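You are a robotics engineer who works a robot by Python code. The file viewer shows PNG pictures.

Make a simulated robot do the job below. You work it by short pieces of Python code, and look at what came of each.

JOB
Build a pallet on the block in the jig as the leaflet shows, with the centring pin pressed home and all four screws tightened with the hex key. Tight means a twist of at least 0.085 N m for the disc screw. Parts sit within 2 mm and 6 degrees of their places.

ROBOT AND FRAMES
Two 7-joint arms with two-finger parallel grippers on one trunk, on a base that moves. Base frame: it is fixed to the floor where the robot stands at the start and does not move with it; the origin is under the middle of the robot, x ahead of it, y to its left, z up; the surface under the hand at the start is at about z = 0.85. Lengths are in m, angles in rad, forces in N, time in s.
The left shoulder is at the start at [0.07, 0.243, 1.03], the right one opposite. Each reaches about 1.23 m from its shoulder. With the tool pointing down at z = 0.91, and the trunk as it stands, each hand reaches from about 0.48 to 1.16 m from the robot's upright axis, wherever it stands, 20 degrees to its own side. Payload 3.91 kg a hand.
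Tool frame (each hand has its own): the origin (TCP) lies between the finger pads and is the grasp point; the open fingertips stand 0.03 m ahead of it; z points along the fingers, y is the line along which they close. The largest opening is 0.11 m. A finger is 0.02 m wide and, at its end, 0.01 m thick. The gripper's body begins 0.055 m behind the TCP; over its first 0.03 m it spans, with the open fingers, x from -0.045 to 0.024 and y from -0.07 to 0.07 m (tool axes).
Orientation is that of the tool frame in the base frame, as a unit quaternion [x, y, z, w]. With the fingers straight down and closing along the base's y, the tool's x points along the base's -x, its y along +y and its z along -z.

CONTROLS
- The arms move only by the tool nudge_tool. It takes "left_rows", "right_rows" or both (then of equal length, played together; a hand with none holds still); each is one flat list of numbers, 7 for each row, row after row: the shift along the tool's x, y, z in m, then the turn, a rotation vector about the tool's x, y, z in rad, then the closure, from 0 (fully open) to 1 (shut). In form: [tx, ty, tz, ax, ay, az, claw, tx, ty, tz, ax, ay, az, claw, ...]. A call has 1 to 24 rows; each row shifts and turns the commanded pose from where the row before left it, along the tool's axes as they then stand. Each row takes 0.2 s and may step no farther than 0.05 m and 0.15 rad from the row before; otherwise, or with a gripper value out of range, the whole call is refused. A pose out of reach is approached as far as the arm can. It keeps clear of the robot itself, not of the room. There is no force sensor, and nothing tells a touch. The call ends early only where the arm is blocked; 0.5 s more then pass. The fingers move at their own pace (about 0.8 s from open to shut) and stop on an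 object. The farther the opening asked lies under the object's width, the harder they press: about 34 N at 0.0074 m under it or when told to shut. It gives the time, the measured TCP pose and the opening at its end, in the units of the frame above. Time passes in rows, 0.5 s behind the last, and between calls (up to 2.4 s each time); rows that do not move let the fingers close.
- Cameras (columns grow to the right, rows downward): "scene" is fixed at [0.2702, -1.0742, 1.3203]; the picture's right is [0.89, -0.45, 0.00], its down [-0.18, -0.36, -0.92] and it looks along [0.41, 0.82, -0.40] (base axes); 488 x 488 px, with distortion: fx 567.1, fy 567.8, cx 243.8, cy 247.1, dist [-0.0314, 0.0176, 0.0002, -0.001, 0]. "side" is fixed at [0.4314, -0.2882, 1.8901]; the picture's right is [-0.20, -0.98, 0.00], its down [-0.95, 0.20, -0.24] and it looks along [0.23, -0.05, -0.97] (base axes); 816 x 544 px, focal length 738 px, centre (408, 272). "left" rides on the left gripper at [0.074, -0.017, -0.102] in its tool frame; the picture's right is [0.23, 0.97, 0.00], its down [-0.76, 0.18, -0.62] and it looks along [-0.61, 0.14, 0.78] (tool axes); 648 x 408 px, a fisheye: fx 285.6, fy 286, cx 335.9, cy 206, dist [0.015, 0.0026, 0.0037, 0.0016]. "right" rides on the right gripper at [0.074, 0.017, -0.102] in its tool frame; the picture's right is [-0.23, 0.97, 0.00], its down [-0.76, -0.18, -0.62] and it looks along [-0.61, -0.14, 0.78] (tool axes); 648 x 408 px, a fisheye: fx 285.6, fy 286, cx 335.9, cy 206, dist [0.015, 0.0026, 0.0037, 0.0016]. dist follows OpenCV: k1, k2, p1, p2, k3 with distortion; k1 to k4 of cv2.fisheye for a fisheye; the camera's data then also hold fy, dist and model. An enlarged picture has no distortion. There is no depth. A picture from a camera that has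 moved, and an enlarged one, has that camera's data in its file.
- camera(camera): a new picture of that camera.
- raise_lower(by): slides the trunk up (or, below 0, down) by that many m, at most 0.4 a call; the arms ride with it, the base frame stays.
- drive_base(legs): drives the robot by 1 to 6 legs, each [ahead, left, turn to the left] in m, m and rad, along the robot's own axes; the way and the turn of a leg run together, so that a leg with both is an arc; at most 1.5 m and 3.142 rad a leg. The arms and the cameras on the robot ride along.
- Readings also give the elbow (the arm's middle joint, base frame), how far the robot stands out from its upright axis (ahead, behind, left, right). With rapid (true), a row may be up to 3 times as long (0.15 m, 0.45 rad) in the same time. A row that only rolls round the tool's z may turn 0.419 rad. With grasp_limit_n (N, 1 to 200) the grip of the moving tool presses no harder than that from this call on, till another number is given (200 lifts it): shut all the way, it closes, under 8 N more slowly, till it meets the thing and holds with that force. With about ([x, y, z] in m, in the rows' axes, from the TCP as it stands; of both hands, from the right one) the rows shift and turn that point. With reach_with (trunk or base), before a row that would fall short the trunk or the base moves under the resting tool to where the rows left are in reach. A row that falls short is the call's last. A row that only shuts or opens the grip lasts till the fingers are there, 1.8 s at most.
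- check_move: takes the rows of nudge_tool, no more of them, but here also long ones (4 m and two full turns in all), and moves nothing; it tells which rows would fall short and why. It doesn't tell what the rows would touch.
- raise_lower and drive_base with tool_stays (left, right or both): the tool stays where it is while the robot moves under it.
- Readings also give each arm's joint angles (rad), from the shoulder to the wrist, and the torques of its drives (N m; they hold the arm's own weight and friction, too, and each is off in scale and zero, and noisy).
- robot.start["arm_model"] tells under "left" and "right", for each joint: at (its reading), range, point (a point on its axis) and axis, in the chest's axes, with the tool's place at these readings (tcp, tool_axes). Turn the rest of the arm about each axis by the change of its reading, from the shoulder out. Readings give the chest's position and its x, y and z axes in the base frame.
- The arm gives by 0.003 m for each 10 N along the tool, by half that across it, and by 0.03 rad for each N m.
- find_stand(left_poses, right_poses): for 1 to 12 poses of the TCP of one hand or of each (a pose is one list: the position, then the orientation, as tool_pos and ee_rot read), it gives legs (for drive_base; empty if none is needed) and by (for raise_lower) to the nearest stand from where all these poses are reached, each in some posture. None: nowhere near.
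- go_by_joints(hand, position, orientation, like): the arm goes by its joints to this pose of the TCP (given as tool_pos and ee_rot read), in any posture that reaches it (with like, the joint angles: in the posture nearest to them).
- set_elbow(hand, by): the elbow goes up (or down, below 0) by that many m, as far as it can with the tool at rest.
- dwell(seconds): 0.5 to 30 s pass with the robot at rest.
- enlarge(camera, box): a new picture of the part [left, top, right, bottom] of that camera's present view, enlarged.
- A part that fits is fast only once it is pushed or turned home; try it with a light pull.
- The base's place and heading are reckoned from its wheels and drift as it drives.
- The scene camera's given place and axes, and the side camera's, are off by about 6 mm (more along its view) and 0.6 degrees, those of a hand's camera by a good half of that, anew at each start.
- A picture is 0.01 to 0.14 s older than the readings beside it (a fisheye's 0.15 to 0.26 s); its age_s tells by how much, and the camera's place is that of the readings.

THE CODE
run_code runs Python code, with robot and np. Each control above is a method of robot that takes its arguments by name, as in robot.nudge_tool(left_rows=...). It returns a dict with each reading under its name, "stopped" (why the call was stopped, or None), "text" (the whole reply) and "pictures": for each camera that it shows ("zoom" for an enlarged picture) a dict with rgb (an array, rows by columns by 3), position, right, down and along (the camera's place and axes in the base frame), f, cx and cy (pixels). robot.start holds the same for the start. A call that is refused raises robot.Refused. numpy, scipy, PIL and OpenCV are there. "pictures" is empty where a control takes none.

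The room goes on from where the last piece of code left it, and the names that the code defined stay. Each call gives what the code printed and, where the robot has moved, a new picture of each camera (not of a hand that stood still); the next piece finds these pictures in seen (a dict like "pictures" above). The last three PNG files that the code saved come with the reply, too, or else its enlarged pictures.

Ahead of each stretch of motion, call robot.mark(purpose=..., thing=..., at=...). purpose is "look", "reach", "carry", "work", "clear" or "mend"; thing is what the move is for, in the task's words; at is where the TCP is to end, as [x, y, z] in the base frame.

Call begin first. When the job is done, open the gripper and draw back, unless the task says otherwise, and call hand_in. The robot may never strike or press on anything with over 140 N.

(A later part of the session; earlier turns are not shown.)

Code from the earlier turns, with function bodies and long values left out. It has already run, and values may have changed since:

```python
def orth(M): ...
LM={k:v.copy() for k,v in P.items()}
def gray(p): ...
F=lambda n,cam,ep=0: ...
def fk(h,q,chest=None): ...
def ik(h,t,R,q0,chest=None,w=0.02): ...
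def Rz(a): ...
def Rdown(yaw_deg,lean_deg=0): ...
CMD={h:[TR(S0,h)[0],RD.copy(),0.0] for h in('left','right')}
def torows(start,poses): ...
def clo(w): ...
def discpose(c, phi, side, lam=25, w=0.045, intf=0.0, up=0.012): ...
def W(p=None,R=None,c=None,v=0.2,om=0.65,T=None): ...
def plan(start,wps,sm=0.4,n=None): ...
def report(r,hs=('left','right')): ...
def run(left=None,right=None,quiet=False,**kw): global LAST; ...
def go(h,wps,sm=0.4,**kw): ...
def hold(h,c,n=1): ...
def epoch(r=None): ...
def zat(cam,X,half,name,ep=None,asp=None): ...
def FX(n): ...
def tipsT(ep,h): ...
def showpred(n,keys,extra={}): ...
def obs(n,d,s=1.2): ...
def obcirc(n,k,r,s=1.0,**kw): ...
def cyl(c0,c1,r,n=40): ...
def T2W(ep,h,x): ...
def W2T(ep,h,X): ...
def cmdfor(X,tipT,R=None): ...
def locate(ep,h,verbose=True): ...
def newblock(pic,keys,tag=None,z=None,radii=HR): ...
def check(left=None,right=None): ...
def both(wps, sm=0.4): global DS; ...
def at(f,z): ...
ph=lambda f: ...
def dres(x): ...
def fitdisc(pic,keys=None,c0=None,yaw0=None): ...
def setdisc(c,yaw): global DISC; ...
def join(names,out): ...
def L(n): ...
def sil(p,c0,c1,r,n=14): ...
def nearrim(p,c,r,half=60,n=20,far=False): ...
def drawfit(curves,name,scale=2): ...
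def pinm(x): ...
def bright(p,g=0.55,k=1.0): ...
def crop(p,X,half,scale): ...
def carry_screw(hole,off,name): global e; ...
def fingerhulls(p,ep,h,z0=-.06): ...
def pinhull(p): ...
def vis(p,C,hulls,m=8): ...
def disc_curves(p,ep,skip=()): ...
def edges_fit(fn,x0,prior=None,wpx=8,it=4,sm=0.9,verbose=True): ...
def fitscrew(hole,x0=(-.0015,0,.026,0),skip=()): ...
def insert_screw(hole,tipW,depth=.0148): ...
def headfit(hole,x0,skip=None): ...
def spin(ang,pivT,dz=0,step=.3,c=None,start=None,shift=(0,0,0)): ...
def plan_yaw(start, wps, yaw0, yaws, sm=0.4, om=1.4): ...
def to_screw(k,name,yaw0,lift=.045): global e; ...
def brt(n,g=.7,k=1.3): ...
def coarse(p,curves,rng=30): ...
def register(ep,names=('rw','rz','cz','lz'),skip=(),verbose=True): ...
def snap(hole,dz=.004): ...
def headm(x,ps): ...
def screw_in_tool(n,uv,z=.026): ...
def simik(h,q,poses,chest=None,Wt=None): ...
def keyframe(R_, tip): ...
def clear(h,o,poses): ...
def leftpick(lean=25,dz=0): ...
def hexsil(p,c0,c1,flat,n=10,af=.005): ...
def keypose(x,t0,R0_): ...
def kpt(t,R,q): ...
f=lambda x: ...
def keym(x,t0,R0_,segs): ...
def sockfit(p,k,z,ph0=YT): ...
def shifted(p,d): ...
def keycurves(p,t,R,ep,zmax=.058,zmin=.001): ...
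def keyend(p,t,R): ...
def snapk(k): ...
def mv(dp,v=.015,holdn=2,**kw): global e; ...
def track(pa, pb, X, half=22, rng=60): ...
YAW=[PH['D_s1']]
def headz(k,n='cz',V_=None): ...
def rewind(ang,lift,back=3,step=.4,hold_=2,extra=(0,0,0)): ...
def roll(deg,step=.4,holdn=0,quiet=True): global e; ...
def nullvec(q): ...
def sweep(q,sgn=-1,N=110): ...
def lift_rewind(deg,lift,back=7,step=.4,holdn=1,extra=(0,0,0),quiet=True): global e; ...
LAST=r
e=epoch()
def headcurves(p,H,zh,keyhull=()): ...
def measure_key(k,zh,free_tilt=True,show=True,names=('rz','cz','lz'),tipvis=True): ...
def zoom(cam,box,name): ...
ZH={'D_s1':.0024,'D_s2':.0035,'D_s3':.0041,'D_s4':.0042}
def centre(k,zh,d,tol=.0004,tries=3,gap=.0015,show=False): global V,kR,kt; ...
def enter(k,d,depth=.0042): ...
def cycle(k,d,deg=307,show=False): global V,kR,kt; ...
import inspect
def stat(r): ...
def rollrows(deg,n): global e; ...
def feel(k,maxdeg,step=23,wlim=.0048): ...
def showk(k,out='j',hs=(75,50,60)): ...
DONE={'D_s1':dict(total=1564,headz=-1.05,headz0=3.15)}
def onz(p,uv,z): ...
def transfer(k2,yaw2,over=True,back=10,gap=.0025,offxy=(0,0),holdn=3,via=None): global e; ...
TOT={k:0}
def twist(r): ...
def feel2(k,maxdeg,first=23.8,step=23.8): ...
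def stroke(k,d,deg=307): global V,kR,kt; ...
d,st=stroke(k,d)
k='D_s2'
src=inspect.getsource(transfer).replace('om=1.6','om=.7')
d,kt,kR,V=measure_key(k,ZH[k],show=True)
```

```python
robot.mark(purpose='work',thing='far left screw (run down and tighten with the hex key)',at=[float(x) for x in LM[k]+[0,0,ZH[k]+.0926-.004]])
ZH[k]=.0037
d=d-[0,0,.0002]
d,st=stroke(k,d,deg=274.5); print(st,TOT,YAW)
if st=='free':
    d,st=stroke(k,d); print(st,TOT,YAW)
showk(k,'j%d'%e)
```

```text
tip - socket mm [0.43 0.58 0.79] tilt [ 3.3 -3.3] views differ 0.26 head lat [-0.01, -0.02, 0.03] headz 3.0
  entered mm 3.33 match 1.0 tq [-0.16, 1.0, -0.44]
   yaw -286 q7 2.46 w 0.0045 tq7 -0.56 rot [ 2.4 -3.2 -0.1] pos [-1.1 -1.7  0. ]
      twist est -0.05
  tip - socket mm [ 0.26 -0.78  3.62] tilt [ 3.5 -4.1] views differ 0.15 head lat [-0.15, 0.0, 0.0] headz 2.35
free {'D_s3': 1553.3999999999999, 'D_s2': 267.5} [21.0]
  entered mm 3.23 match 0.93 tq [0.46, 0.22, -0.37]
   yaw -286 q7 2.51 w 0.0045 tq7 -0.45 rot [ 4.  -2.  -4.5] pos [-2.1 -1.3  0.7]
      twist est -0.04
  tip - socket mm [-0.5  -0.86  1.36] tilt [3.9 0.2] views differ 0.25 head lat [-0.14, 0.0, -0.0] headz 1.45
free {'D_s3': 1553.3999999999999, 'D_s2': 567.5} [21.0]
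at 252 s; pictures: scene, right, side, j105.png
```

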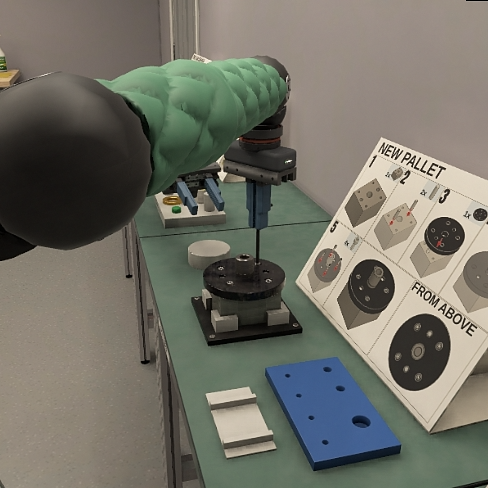

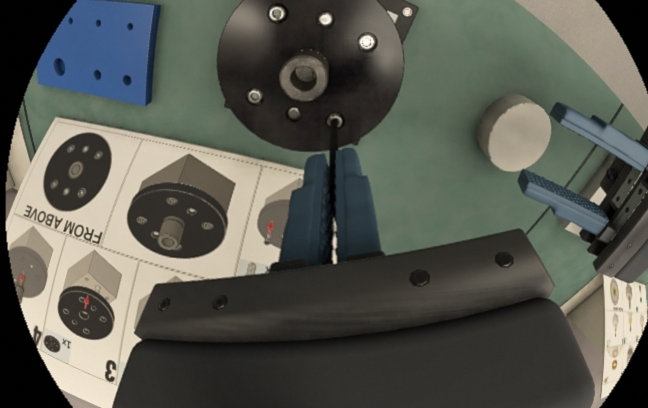

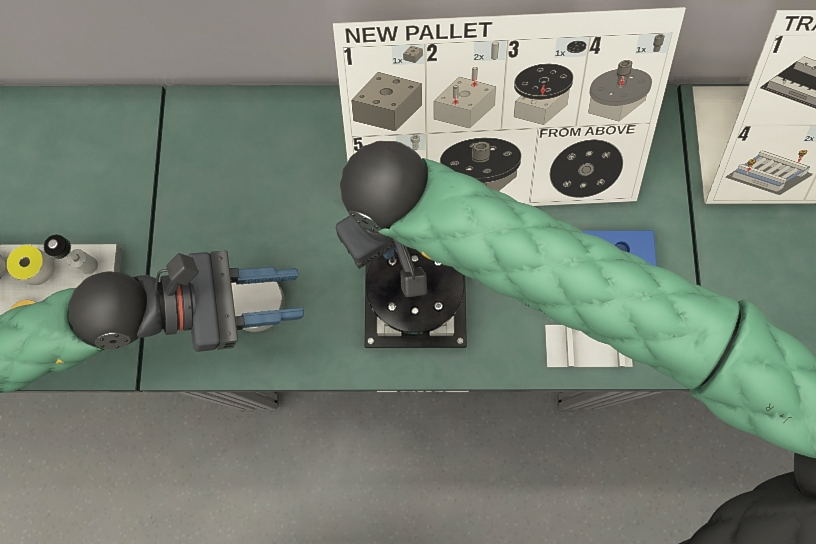

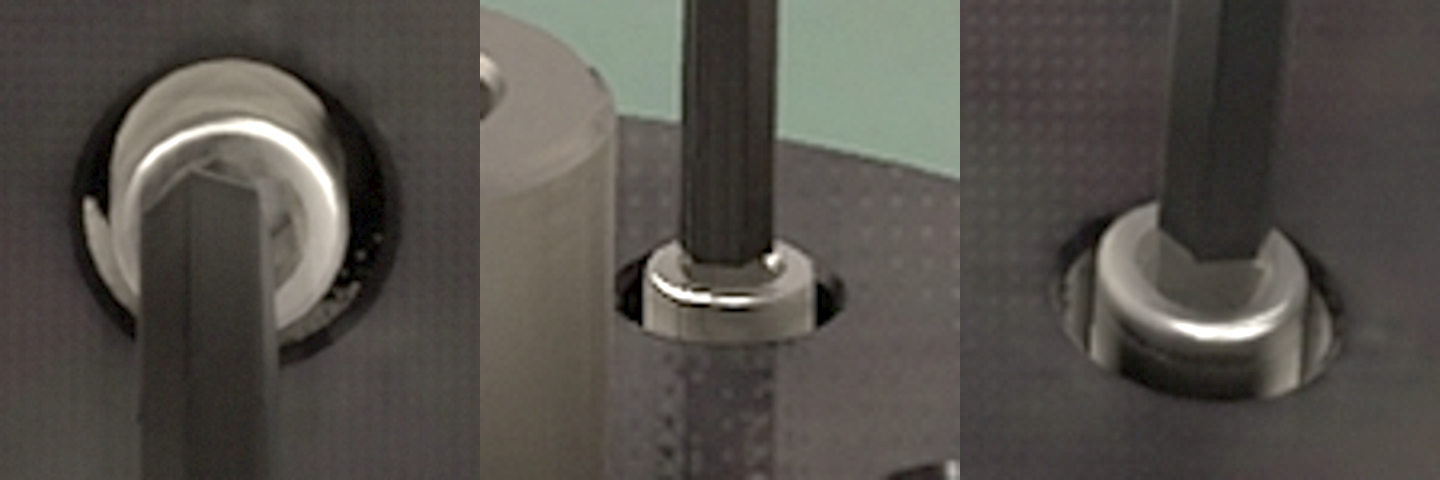

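```python
for i in range(2):
    d,st=stroke(k,d); print(st,TOT,YAW)
    if st!='free': break
showk(k,'j%d'%e)
```

```text
entered mm 3.2 match 0.97 tq [0.46, 0.62, -0.41]
   yaw -286 q7 2.52 w 0.0045 tq7 -0.34 rot [-5.6  0.8  2.7] pos [-0.2 -1.7  1.4]
      twist est 0.12
  tip - socket mm [-1.38  0.76  1.77] tilt [12.7  3.2] views differ 0.17 head lat [0.0, 0.0, -0.0] headz 0.55
free {'D_s3': 1553.3999999999999, 'D_s2': 867.5} [21.0]
  tip - socket mm [0.2  0.17 1.82] tilt [11.2  0.6] views differ 0.07 head lat [-0.14, -0.01, -0.03] headz 0.55
  entered mm 3.98 match 0.95 tq [0.0, 0.68, -0.49]
   yaw -286 q7 2.52 w 0.0045 tq7 -0.36 rot [-3.2 -2.4 -4.5] pos [-1.2 -1.8 -0.6]
      twist est 0.01
  tip - socket mm [ 1.19 -0.23  2.07] tilt [8.3 4.1] views differ 0.01 head lat [-0.13, 0.02, -0.02] headz -0.15
free {'D_s3': 1553.3999999999999, 'D_s2': 1167.5} [21.0]
at 271 s; pictures: scene, side, j112.png
```

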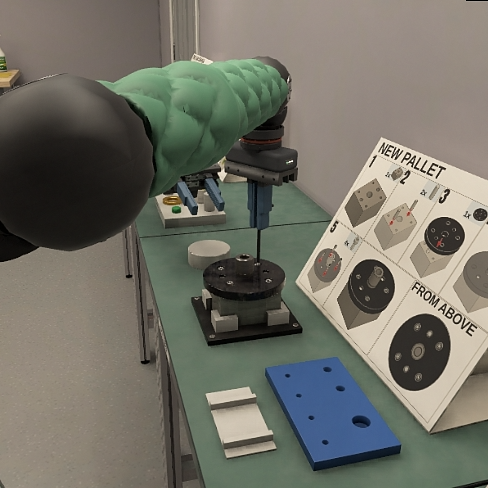

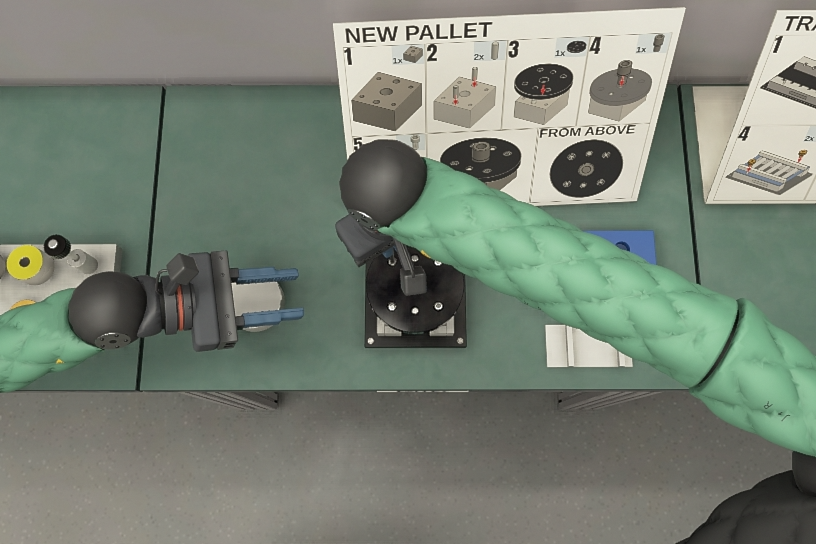

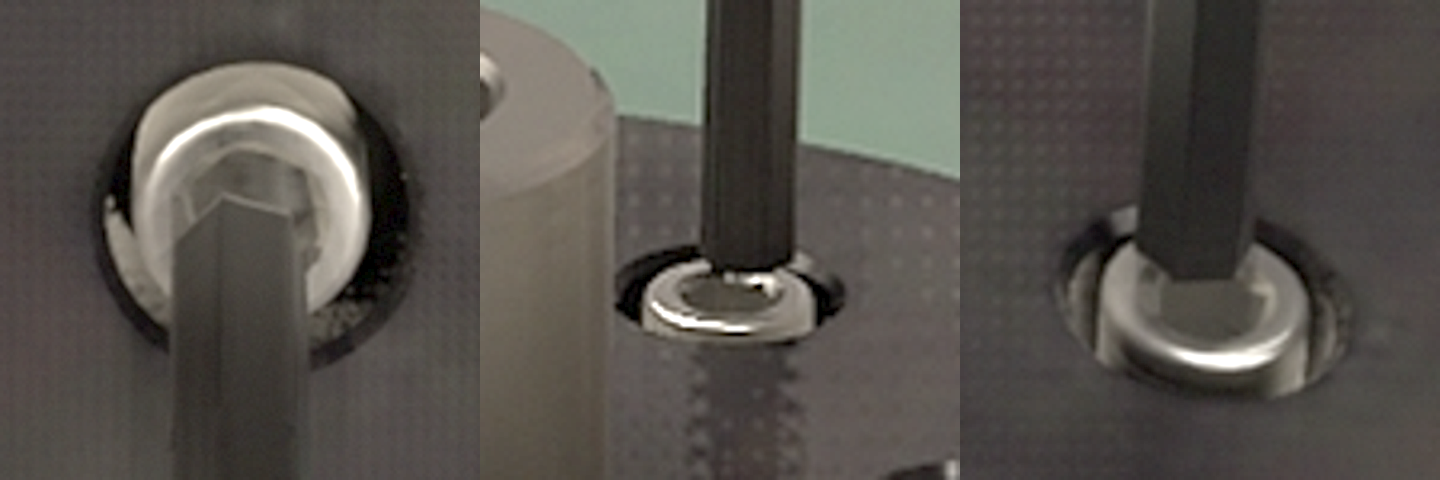

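```python
d,ok=centre(k,ZH[k],d,tol=.001)
if ok and enter(k,d):
    TOT[k]-=7; res=feel2(k,325,first=118); print(res,TOT)
    snapk(k); print(headz(k,V_={'cz':FX('cz')})); showk(k,'j%d'%e)
```

```text
tip - socket mm [-0.86  0.99  1.68] tilt [ 7.3 -1.4] views differ 0.13 head lat [-0.06, 0.02, -0.01] headz -0.2
  tip - socket mm [-0.48  0.55  1.97] tilt [ 6.6 -1.7] views differ 0.05 head lat [-0.09, 0.02, 0.0] headz -0.2
  entered mm 3.83 match 0.96 tq [-0.4, 0.78, -0.53]
   yaw -97 q7 -0.63 w 0.0045 tq7 -0.53 rot [-5.5  3.2  0.5] pos [-1.5 -0.6  0.7]
      twist est -0.02
   yaw -121 q7 -0.23 w 0.0045 tq7 -0.37 rot [-5.7  6.  -9.3] pos [-0.9 -0.2  0.7]
      twist est -0.06
   yaw -145 q7 0.17 w 0.0045 tq7 -0.45 rot [ 3.2  3.1 -4.1] pos [-1.3 -1.   0.6]
      twist est -0.03
   yaw -168 q7 0.55 w 0.0045 tq7 -0.46 rot [ 4.2 -1.6 -0.1] pos [-2.3 -1.9  0.7]
      twist est 0.01
   yaw -192 q7 0.94 w 0.0045 tq7 -0.38 rot [ 4.2  1.6 -3.5] pos [-1.  -1.9  0.9]
      twist est 0.02
   yaw -216 q7 1.32 w 0.0045 tq7 -0.32 rot [-3.9  7.6 -0. ] pos [-1.7 -0.9  0.1]
      twist est 0.10
   yaw -240 q7 1.69 w 0.0045 tq7 -0.11 rot [-3.2  6.5 -3.5] pos [-1.3 -1.4  0. ]
      twist est 0.18
   yaw -264 q7 2.05 w 0.0045 tq7 -0.58 rot [-3.5 11.1 -5.6] pos [-1.6 -0.9  0. ]
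      twist est -0.13
   yaw -287 q7 2.43 w 0.0045 tq7 -0.40 rot [-5.9  8.1 -1.7] pos [-1.7 -0.8 -0.1]
      twist est 0.03
   yaw -304 q7 2.77 w 0.0045 tq7 -0.39 rot [ 2.5  8.1 -0.9] pos [-1.6 -1.3 -0.1]
      twist est 0.05
(325.0, False) {'D_s3': 1553.3999999999999, 'D_s2': 1485.4999999999995}
(np.float64(-1.05), 143)
at 281 s; pictures: scene, right, side, j125.png
```

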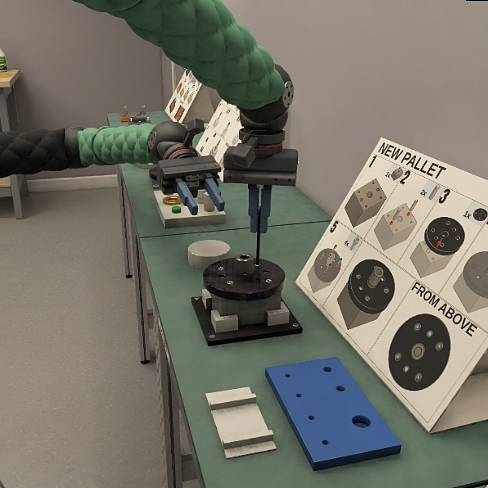

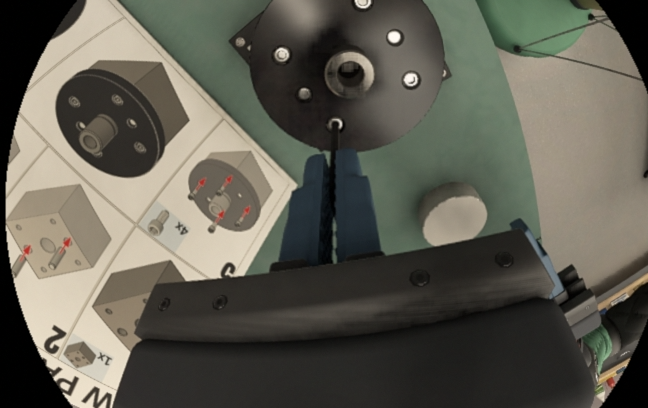

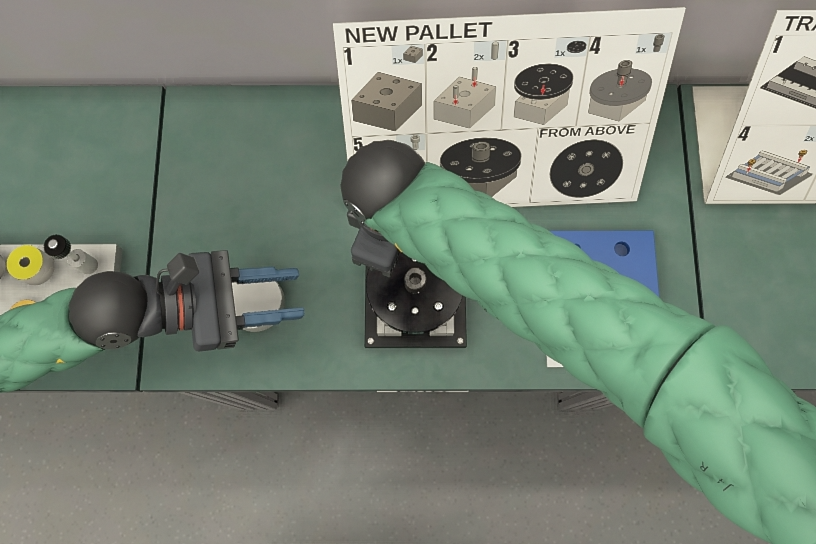

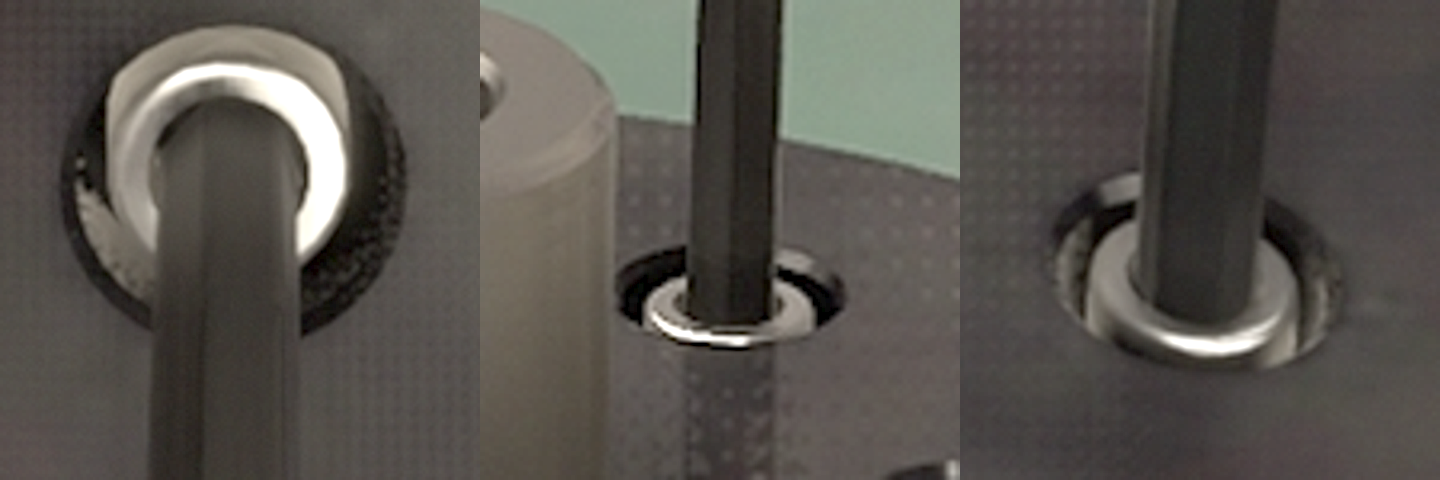

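```python
lift_rewind(187,.0055,holdn=2); snapk(k); d,kt,kR,V=measure_key(k,ZH[k],show=True)
d,ok=centre(k,ZH[k],d,tol=.001)
if ok and enter(k,d):
    twist(LAST)
    TOT[k]-=7; res=feel2(k,165,first=23.8); print(res,TOT)
    snapk(k); print(headz(k,V_={'cz':FX('cz')})); showk(k,'j%d'%e)
```

```text
tip - socket mm [2.27 0.84 2.22] tilt [ 6.4 -5.6] views differ 0.16 head lat [0.08, 0.02, -0.0] headz -1.0
  tip - socket mm [-0.75 -1.06  1.28] tilt [ 7.3 -1.9] views differ 0.03 head lat [0.2, -0.0, 0.03] headz -1.0
  tip - socket mm [-0.09 -0.65  0.36] tilt [ 7.5 -3.5] views differ 0.08 head lat [0.16, -0.03, -0.0] headz -1.0
  entered mm 2.37 match 0.99 tq [0.53, 0.27, -0.46]
at 287 s; pictures: scene, right, side, ok126.png
```

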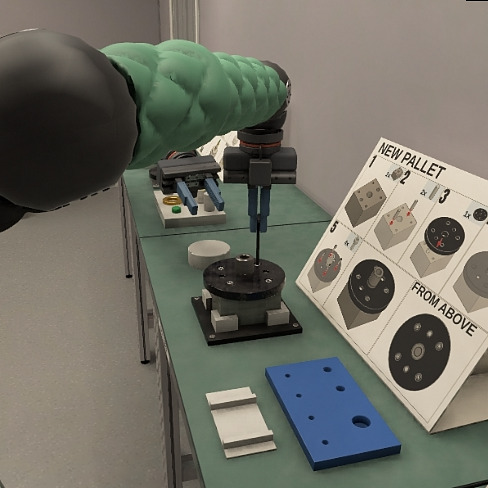

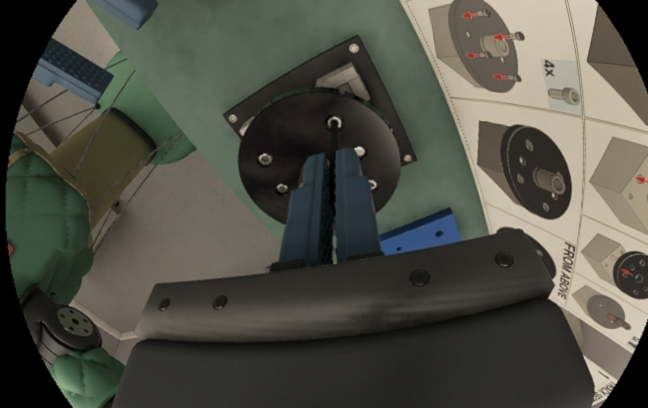

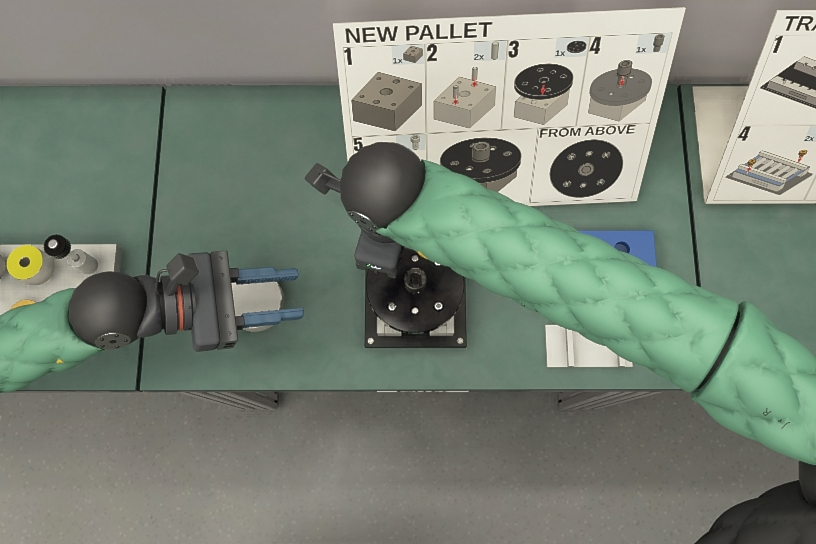

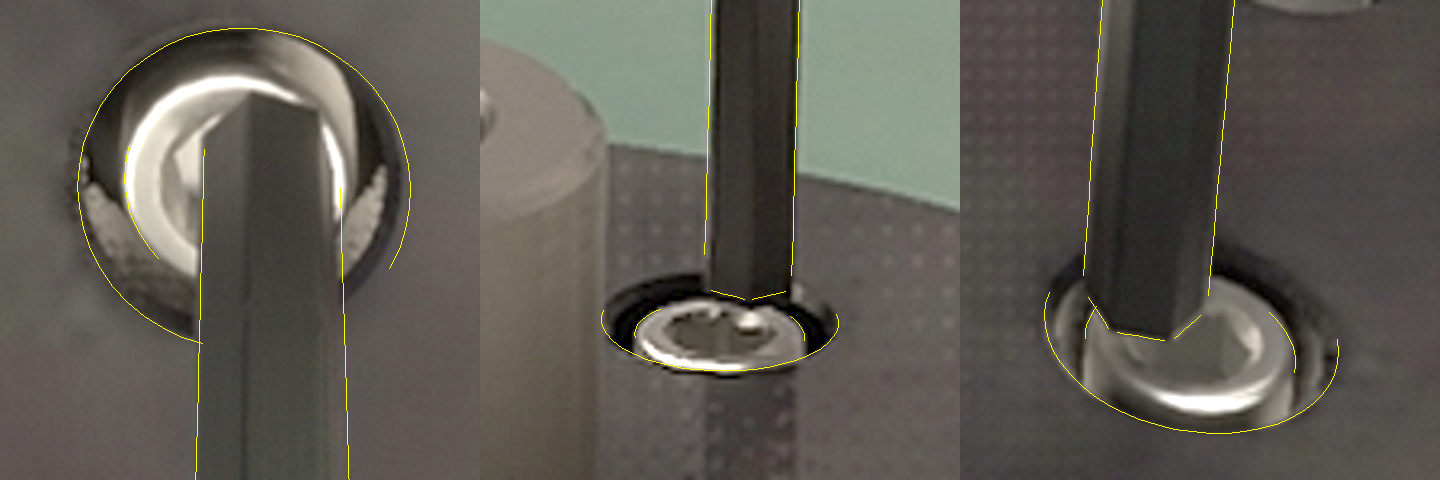

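```python
report(LAST,('right',)); snapk(k); d,kt,kR,V=measure_key(k,ZH[k],show=True,tipvis=False); showk(k,'j%d'%e); print(CMD['right'][0]-LM[k]-[0,0,ZH[k]+.0926],ZH[k])
```

```text
right t=287.0 [ 0.683  -0.3195  1.0171] err mm [-1.1 -2.  -0.2] rot mrad [-2.1  3.4 -1.2] w 0.0045 
   q [-0.759, 2.189, 0.925, 1.974, -1.154, 1.461, -0.251] tq [44.62, 28.72, 23.88, -6.09, 0.53, 0.27, -0.46] elb [0.3174, -0.6645, 1.2561]
  tip - socket mm [-0.11  0.3  -4.15] tilt [ 7.8 -4.1] views differ 0.24 head lat [0.3, 0.02, -0.01] headz -1.05
[ 0.0012  0.0007 -0.004 ] -0.0004458333333333334
at 287 s; pictures: ok129.png, j129.png
```

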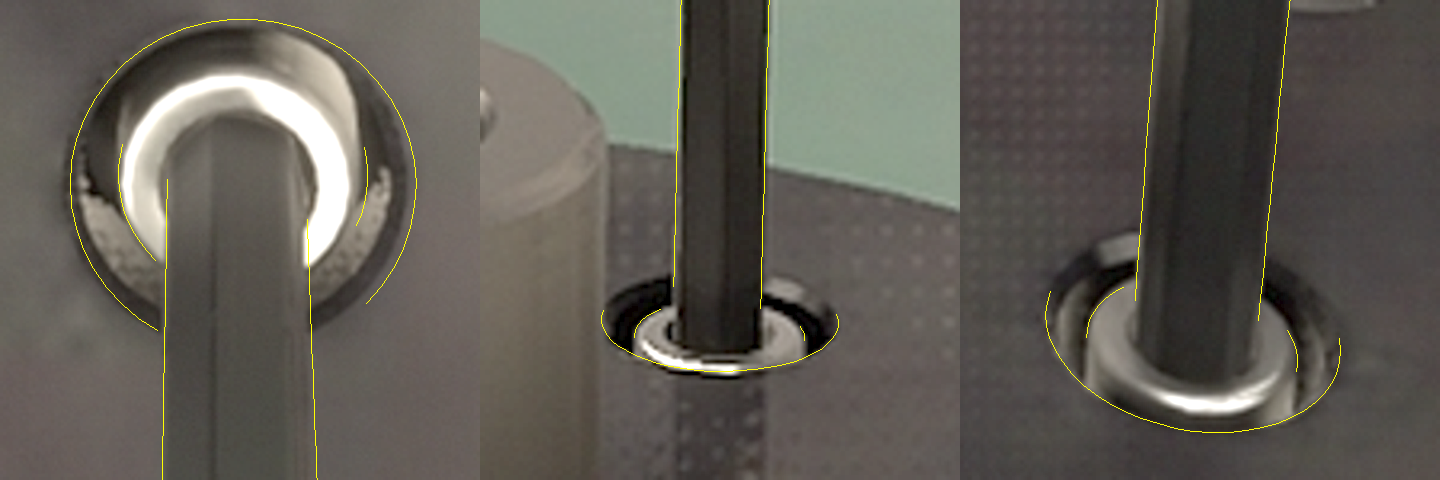

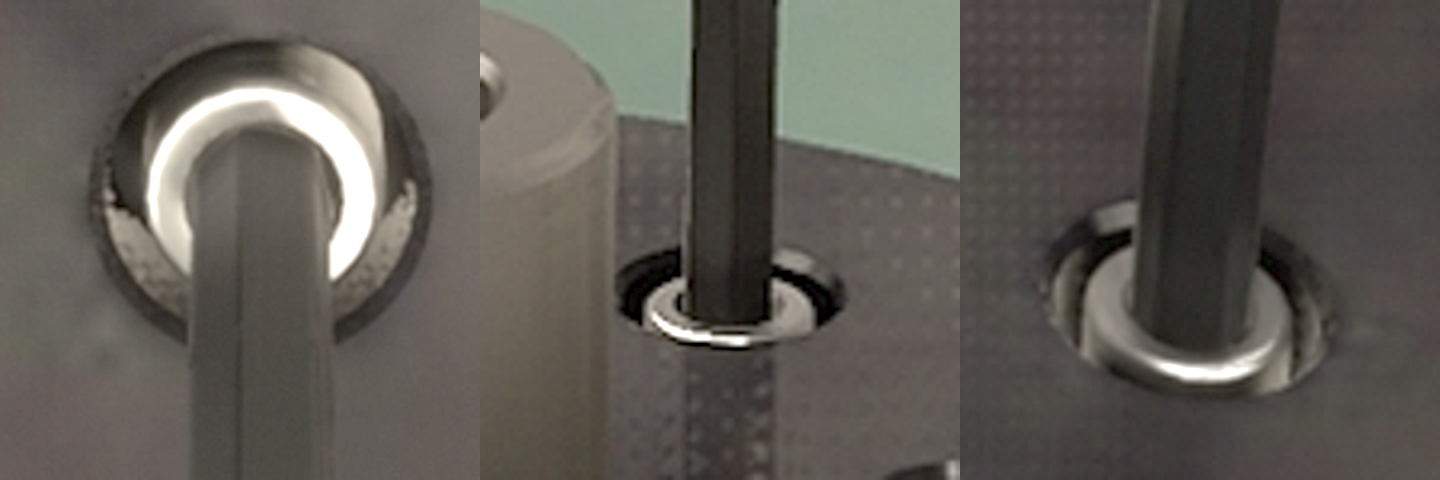

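```python
TOT[k]-=7; res=feel2(k,165,first=23.8); print(res,TOT)
snapk(k); print(headz(k,V_={'cz':FX('cz')})); showk(k,'j%d'%e)
```

```text
yaw -141 q7 0.15 w 0.0045 tq7 -0.46 rot [-3.2  3.1  1.1] pos [-1.  -2.2 -0.3]
      twist est 0.03
   yaw -165 q7 0.55 w 0.0045 tq7 -0.16 rot [2.  0.3 4. ] pos [-1.3 -2.2 -0.3]
      twist est 0.25
   yaw -188 q7 0.95 w 0.0046 tq7 -0.11 rot [4.4 5.7 2.4] pos [-1.3 -1.8 -0.3]
      twist est 0.26
   yaw -212 q7 1.34 w 0.0048 tq7 -0.12 rot [4.4 0.8 9. ] pos [-1.4 -1.5 -0.4]
      twist est 0.34
(95.2, True) {'D_s3': 1553.3999999999999, 'D_s2': 1573.6999999999994}
(np.float64(-1.05), 144)
at 290 s; pictures: scene, right, side, j133.png
```

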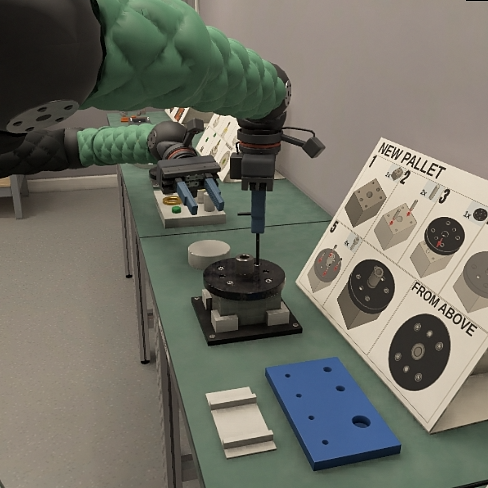

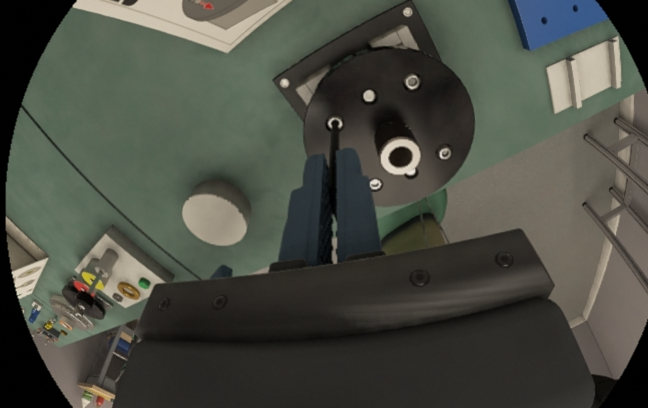

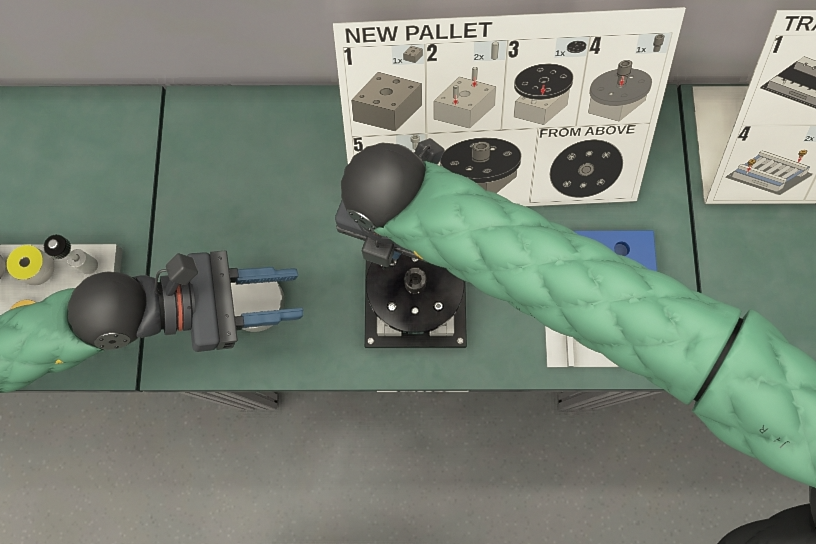

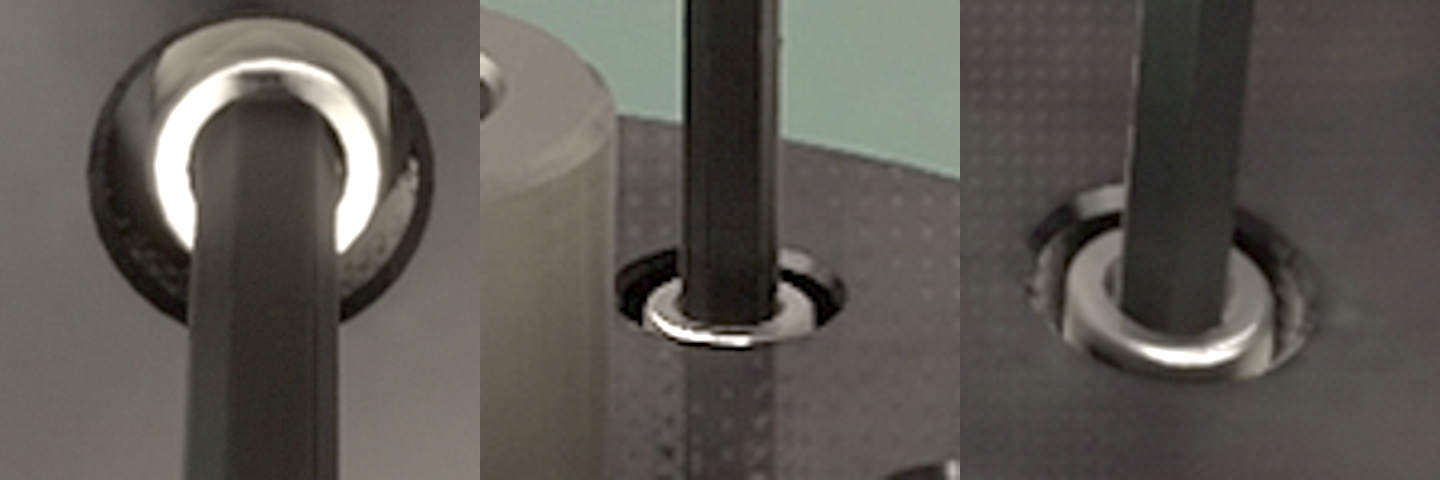

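```python
DONE['D_s2']=dict(total=1574,headz=-1.05,headz0=3.0)
k='D_s4'; TOT[k]=0; ZH[k]=.0041
transfer(k,-73.,over=True,back=12,offxy=(.0007,.0008),gap=.002)
snapk(k); d,kt,kR,V=measure_key(k,ZH[k],show=True)
```

```text
rows 26 min tip height near pin 0.9659999999999995
right t=295.8 [ 0.6103 -0.3675  1.0287] err mm [-0.  -2.   0.6] rot mrad [-2.4 -3.2 -0.1] w 0.0043 
   q [-0.724, 1.993, 0.991, 2.112, -1.203, 1.588, -0.998] tq [36.03, 31.69, 20.84, -5.56, 0.1, 0.8, -0.43] elb [0.2507, -0.7228, 1.2001]
  tip - socket mm [  0.53 -11.59   3.61] tilt [-5.1  1.9] views differ 1.89 head lat [-0.09, -0.03, 0.01] headz 3.4
at 296 s; pictures: scene, right, side, ok134.png
```

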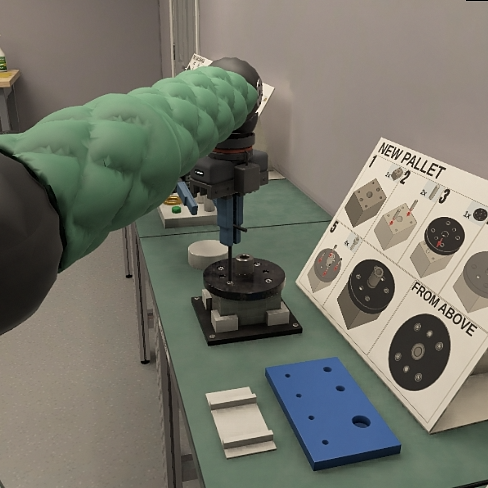

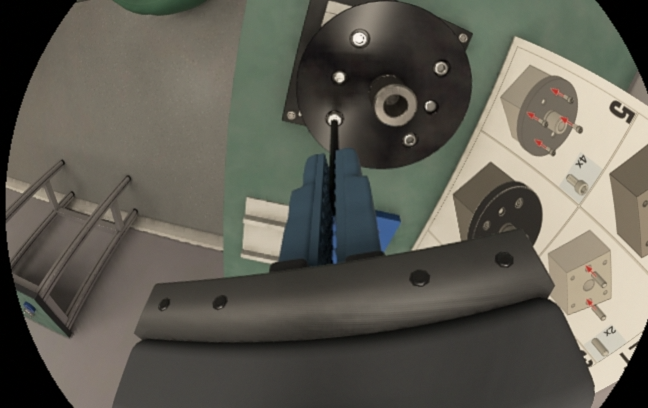

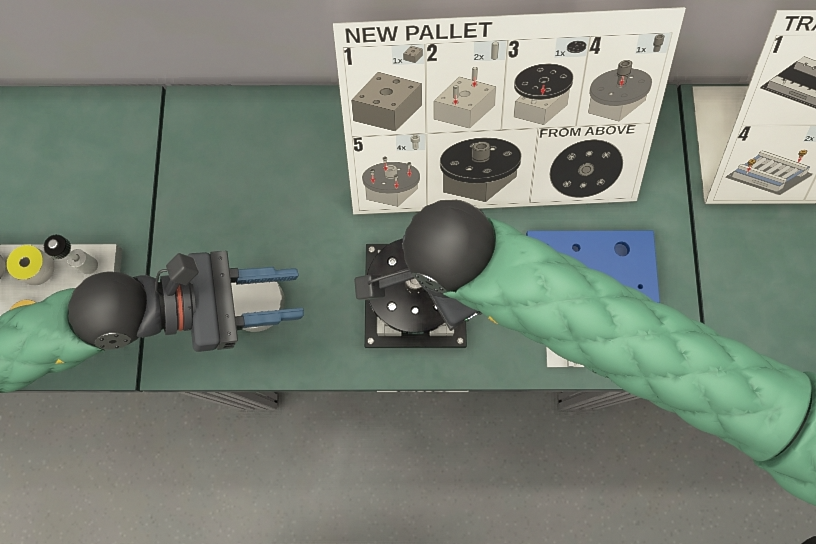

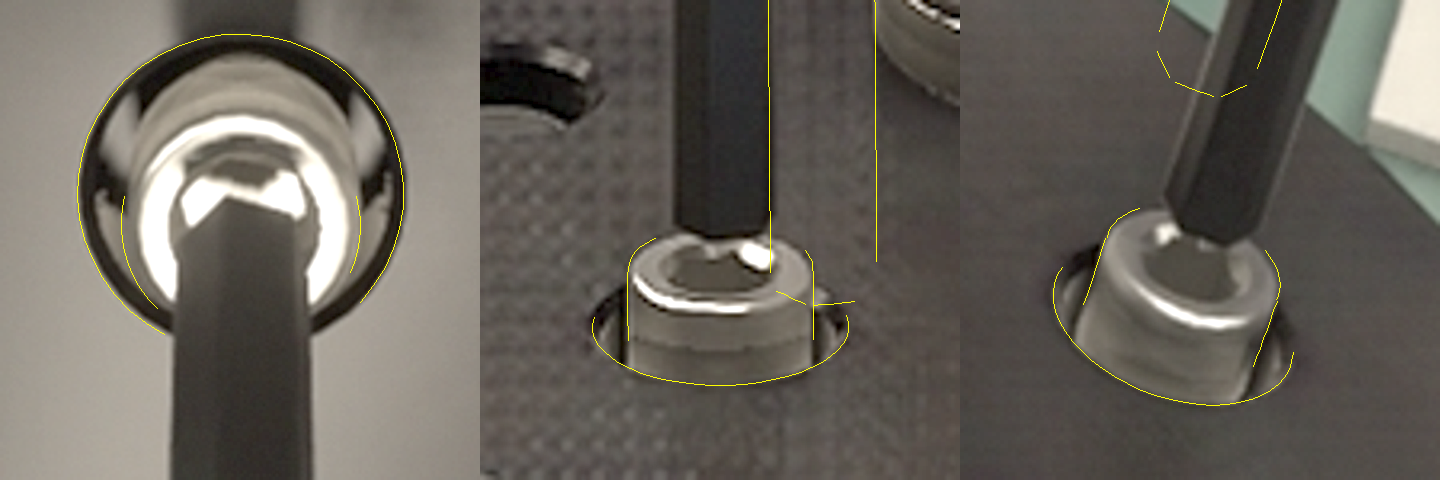

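```python
src=inspect.getsource(measure_key)
src=src.replace("sol=np.linalg.lstsq(np.array(A_),np.array(b_),rcond=None)[0]","sol=np.linalg.lstsq(np.r_[np.array(A_)/.0003,np.eye(2)/.0012],np.r_[np.array(b_)/.0003,0,0],rcond=None)[0]; DBG[:]=[A_,b_]")
src=src.replace("ss=np.arange(-.004,.004,.0001)","ss=np.arange(-.003,.003,.0001)")
src=src.replace("    return d,t,R,V","    if np.abs(x[:3]).max()>.0035: raise RuntimeError('implausible fit %s'%x)\n    return d,t,R,V")
DBG=[]; MK_SRC=src; exec(src)
d,kt,kR,V=measure_key(k,ZH[k],show=True); print(DBG)
```

```text
tip - socket mm [ 0.05 -0.33  2.37] tilt [1.6 0. ] views differ 0.18 head lat [-0.09, -0.03, 0.01] headz 3.4
[[array([0.9972, 0.0753]), array([-0.9013,  0.4331]), array([ 0.9757, -0.2193])], [np.float64(-0.0009000000000000037), np.float64(0.0014999999999999918), np.float64(-0.0011000000000000033)]]
at 296 s; pictures: ok134.png
```

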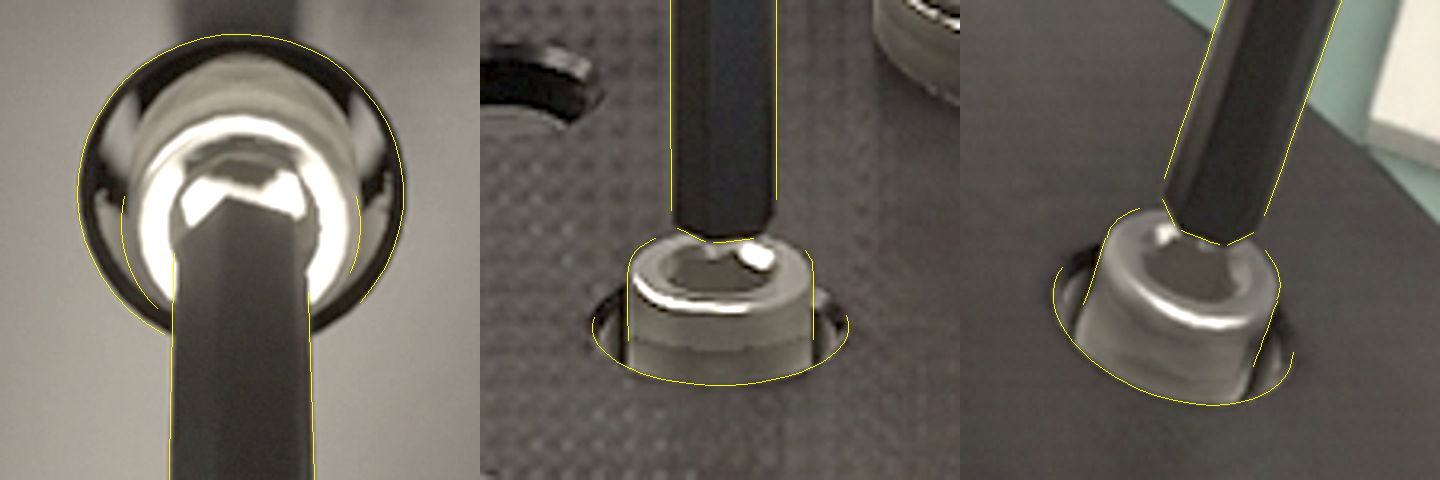

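```python
robot.mark(purpose='work',thing='near right screw (run down and tighten with the hex key)',at=[float(x) for x in LM[k]+[0,0,ZH[k]+.0926-.004]])
d,st=stroke(k,d,deg=212); print(st,TOT,YAW)
if st=='free':
    d,st=stroke(k,d); print(st,TOT,YAW)
if st=='free': d,kt,kR,V=measure_key(k,ZH[k],show=True)
```

```text
entered mm 4.14 match 0.95 tq [0.18, 0.76, -0.38]
   yaw -285 q7 2.63 w 0.0043 tq7 -0.54 rot [  0.1 -10.   -2. ] pos [-2.8 -1.6  0.6]
      twist est -0.06
  tip - socket mm [ 0.04 -1.47  2.27] tilt [-0.1 -3.6] views differ 0.27 head lat [0.17, -0.03, -0.0] headz 2.8
free {'D_s3': 1553.3999999999999, 'D_s2': 1573.6999999999994, 'D_s4': 205} [22.0]
  tip - socket mm [ 0.25  1.95 -0.2 ] tilt [-0.8 -4.7] views differ 0.11 head lat [-0.17, -0.03, -0.01] headz 2.8
  tip - socket mm [ 0.15 -0.98  1.54] tilt [ 0.4 -2.2] views differ 0.03 head lat [0.07, -0.02, -0.0] headz 2.8
  entered mm 3.79 match 0.95 tq [0.05, 1.0, -0.47]
   yaw -285 q7 2.63 w 0.0043 tq7 -0.46 rot [ 6.8 -2.3 -0.4] pos [-0.3 -2.3 -0.6]
      twist est 0.01
  tip - socket mm [-1.83 -0.75  2.77] tilt [10.9 -1.8] views differ 0.22 head lat [-0.11, -0.04, -0.0] headz 1.95
free {'D_s3': 1553.3999999999999, 'D_s2': 1573.6999999999994, 'D_s4': 505} [22.0]
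  tip - socket mm [-1.83 -0.75  2.77] tilt [10.9 -1.8] views differ 0.22 head lat [-0.11, -0.04, -0.0] headz 1.95
at 314 s; pictures: scene, right, side, ok142.png
```

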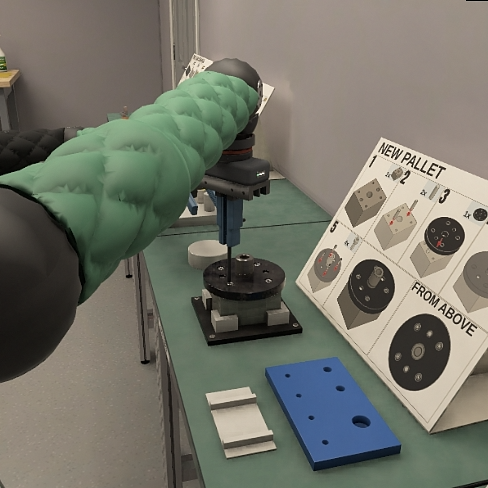

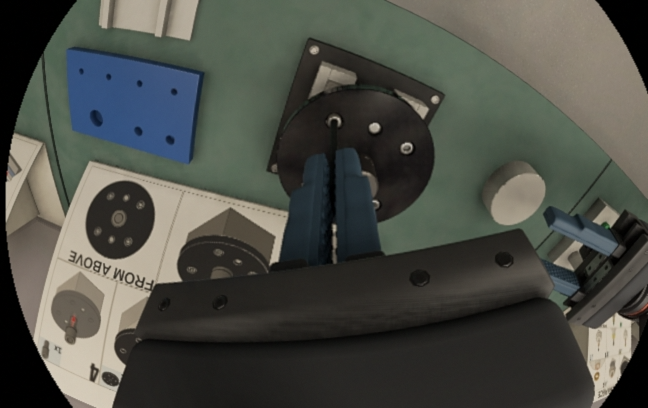

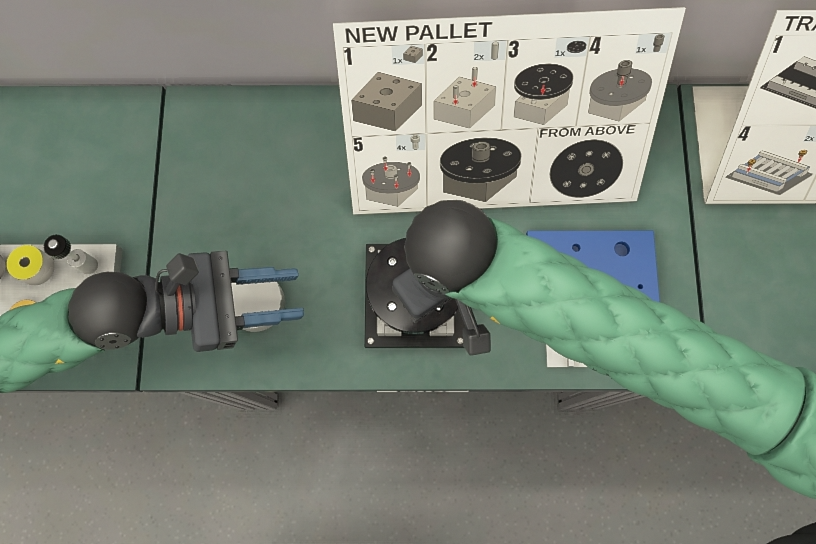

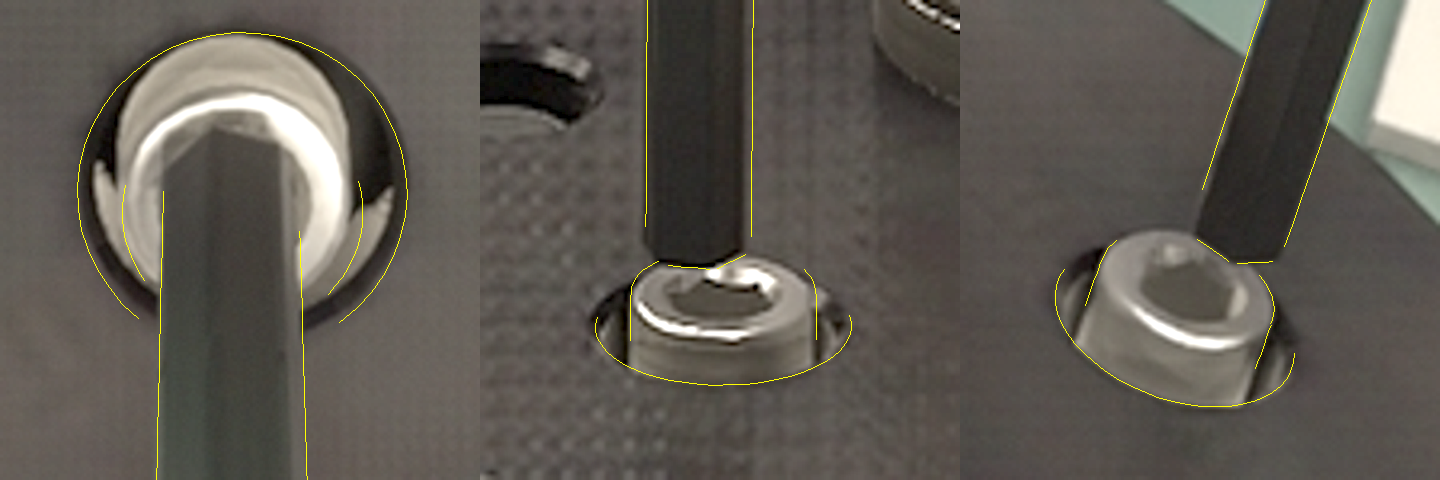

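```python
for i in range(3):
    d,st=stroke(k,d); print(st,TOT[k],YAW)
    if st!='free': break
if st=='free': d,kt,kR,V=measure_key(k,ZH[k],show=True)
```

```text
tip - socket mm [ 0.17 -0.01  1.47] tilt [13.8 -0.5] views differ 0.08 head lat [-0.23, -0.05, -0.01] headz 1.95
  entered mm 4.14 match 0.93 tq [0.51, 0.3, -0.44]
   yaw -285 q7 2.61 w 0.0043 tq7 -0.68 rot [-5.2  3.5 -4.8] pos [-2.7 -1.8  1.5]
      twist est -0.18
  tip - socket mm [-0.12  0.81  2.1 ] tilt [16.7  4.8] views differ 0.12 head lat [-0.07, -0.05, -0.0] headz 1.05
free 805 [22.0]
  entered mm 4.24 match 0.91 tq [0.47, 1.19, -0.34]
   yaw -285 q7 2.62 w 0.0043 tq7 -0.54 rot [-2.4  3.2 -4.8] pos [-1.1 -1.2 -0.1]
      twist est -0.10
  tip - socket mm [ 0.42 -0.23  1.52] tilt [ 3.4 -3. ] views differ 0.31 head lat [-0.08, -0.1, -0.02] headz 0.2
free 1105 [22.0]
  entered mm 3.25 match 0.92 tq [-0.03, 0.17, -0.44]
   yaw -285 q7 2.62 w 0.0043 tq7 -0.38 rot [-4.9  6.3 -2. ] pos [-0.8 -2.5  1. ]
      twist est 0.04
  tip - socket mm [-0.65 -0.17  1.56] tilt [16.  -1.8] views differ 0.17 head lat [-0.0, -0.0, -0.04] headz -0.65
free 1405 [22.0]
  tip - socket mm [-0.65 -0.17  1.56] tilt [16.  -1.8] views differ 0.17 head lat [-0.0, -0.0, -0.04] headz -0.65
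at 341 s; pictures: scene, right, side, ok152.png
```

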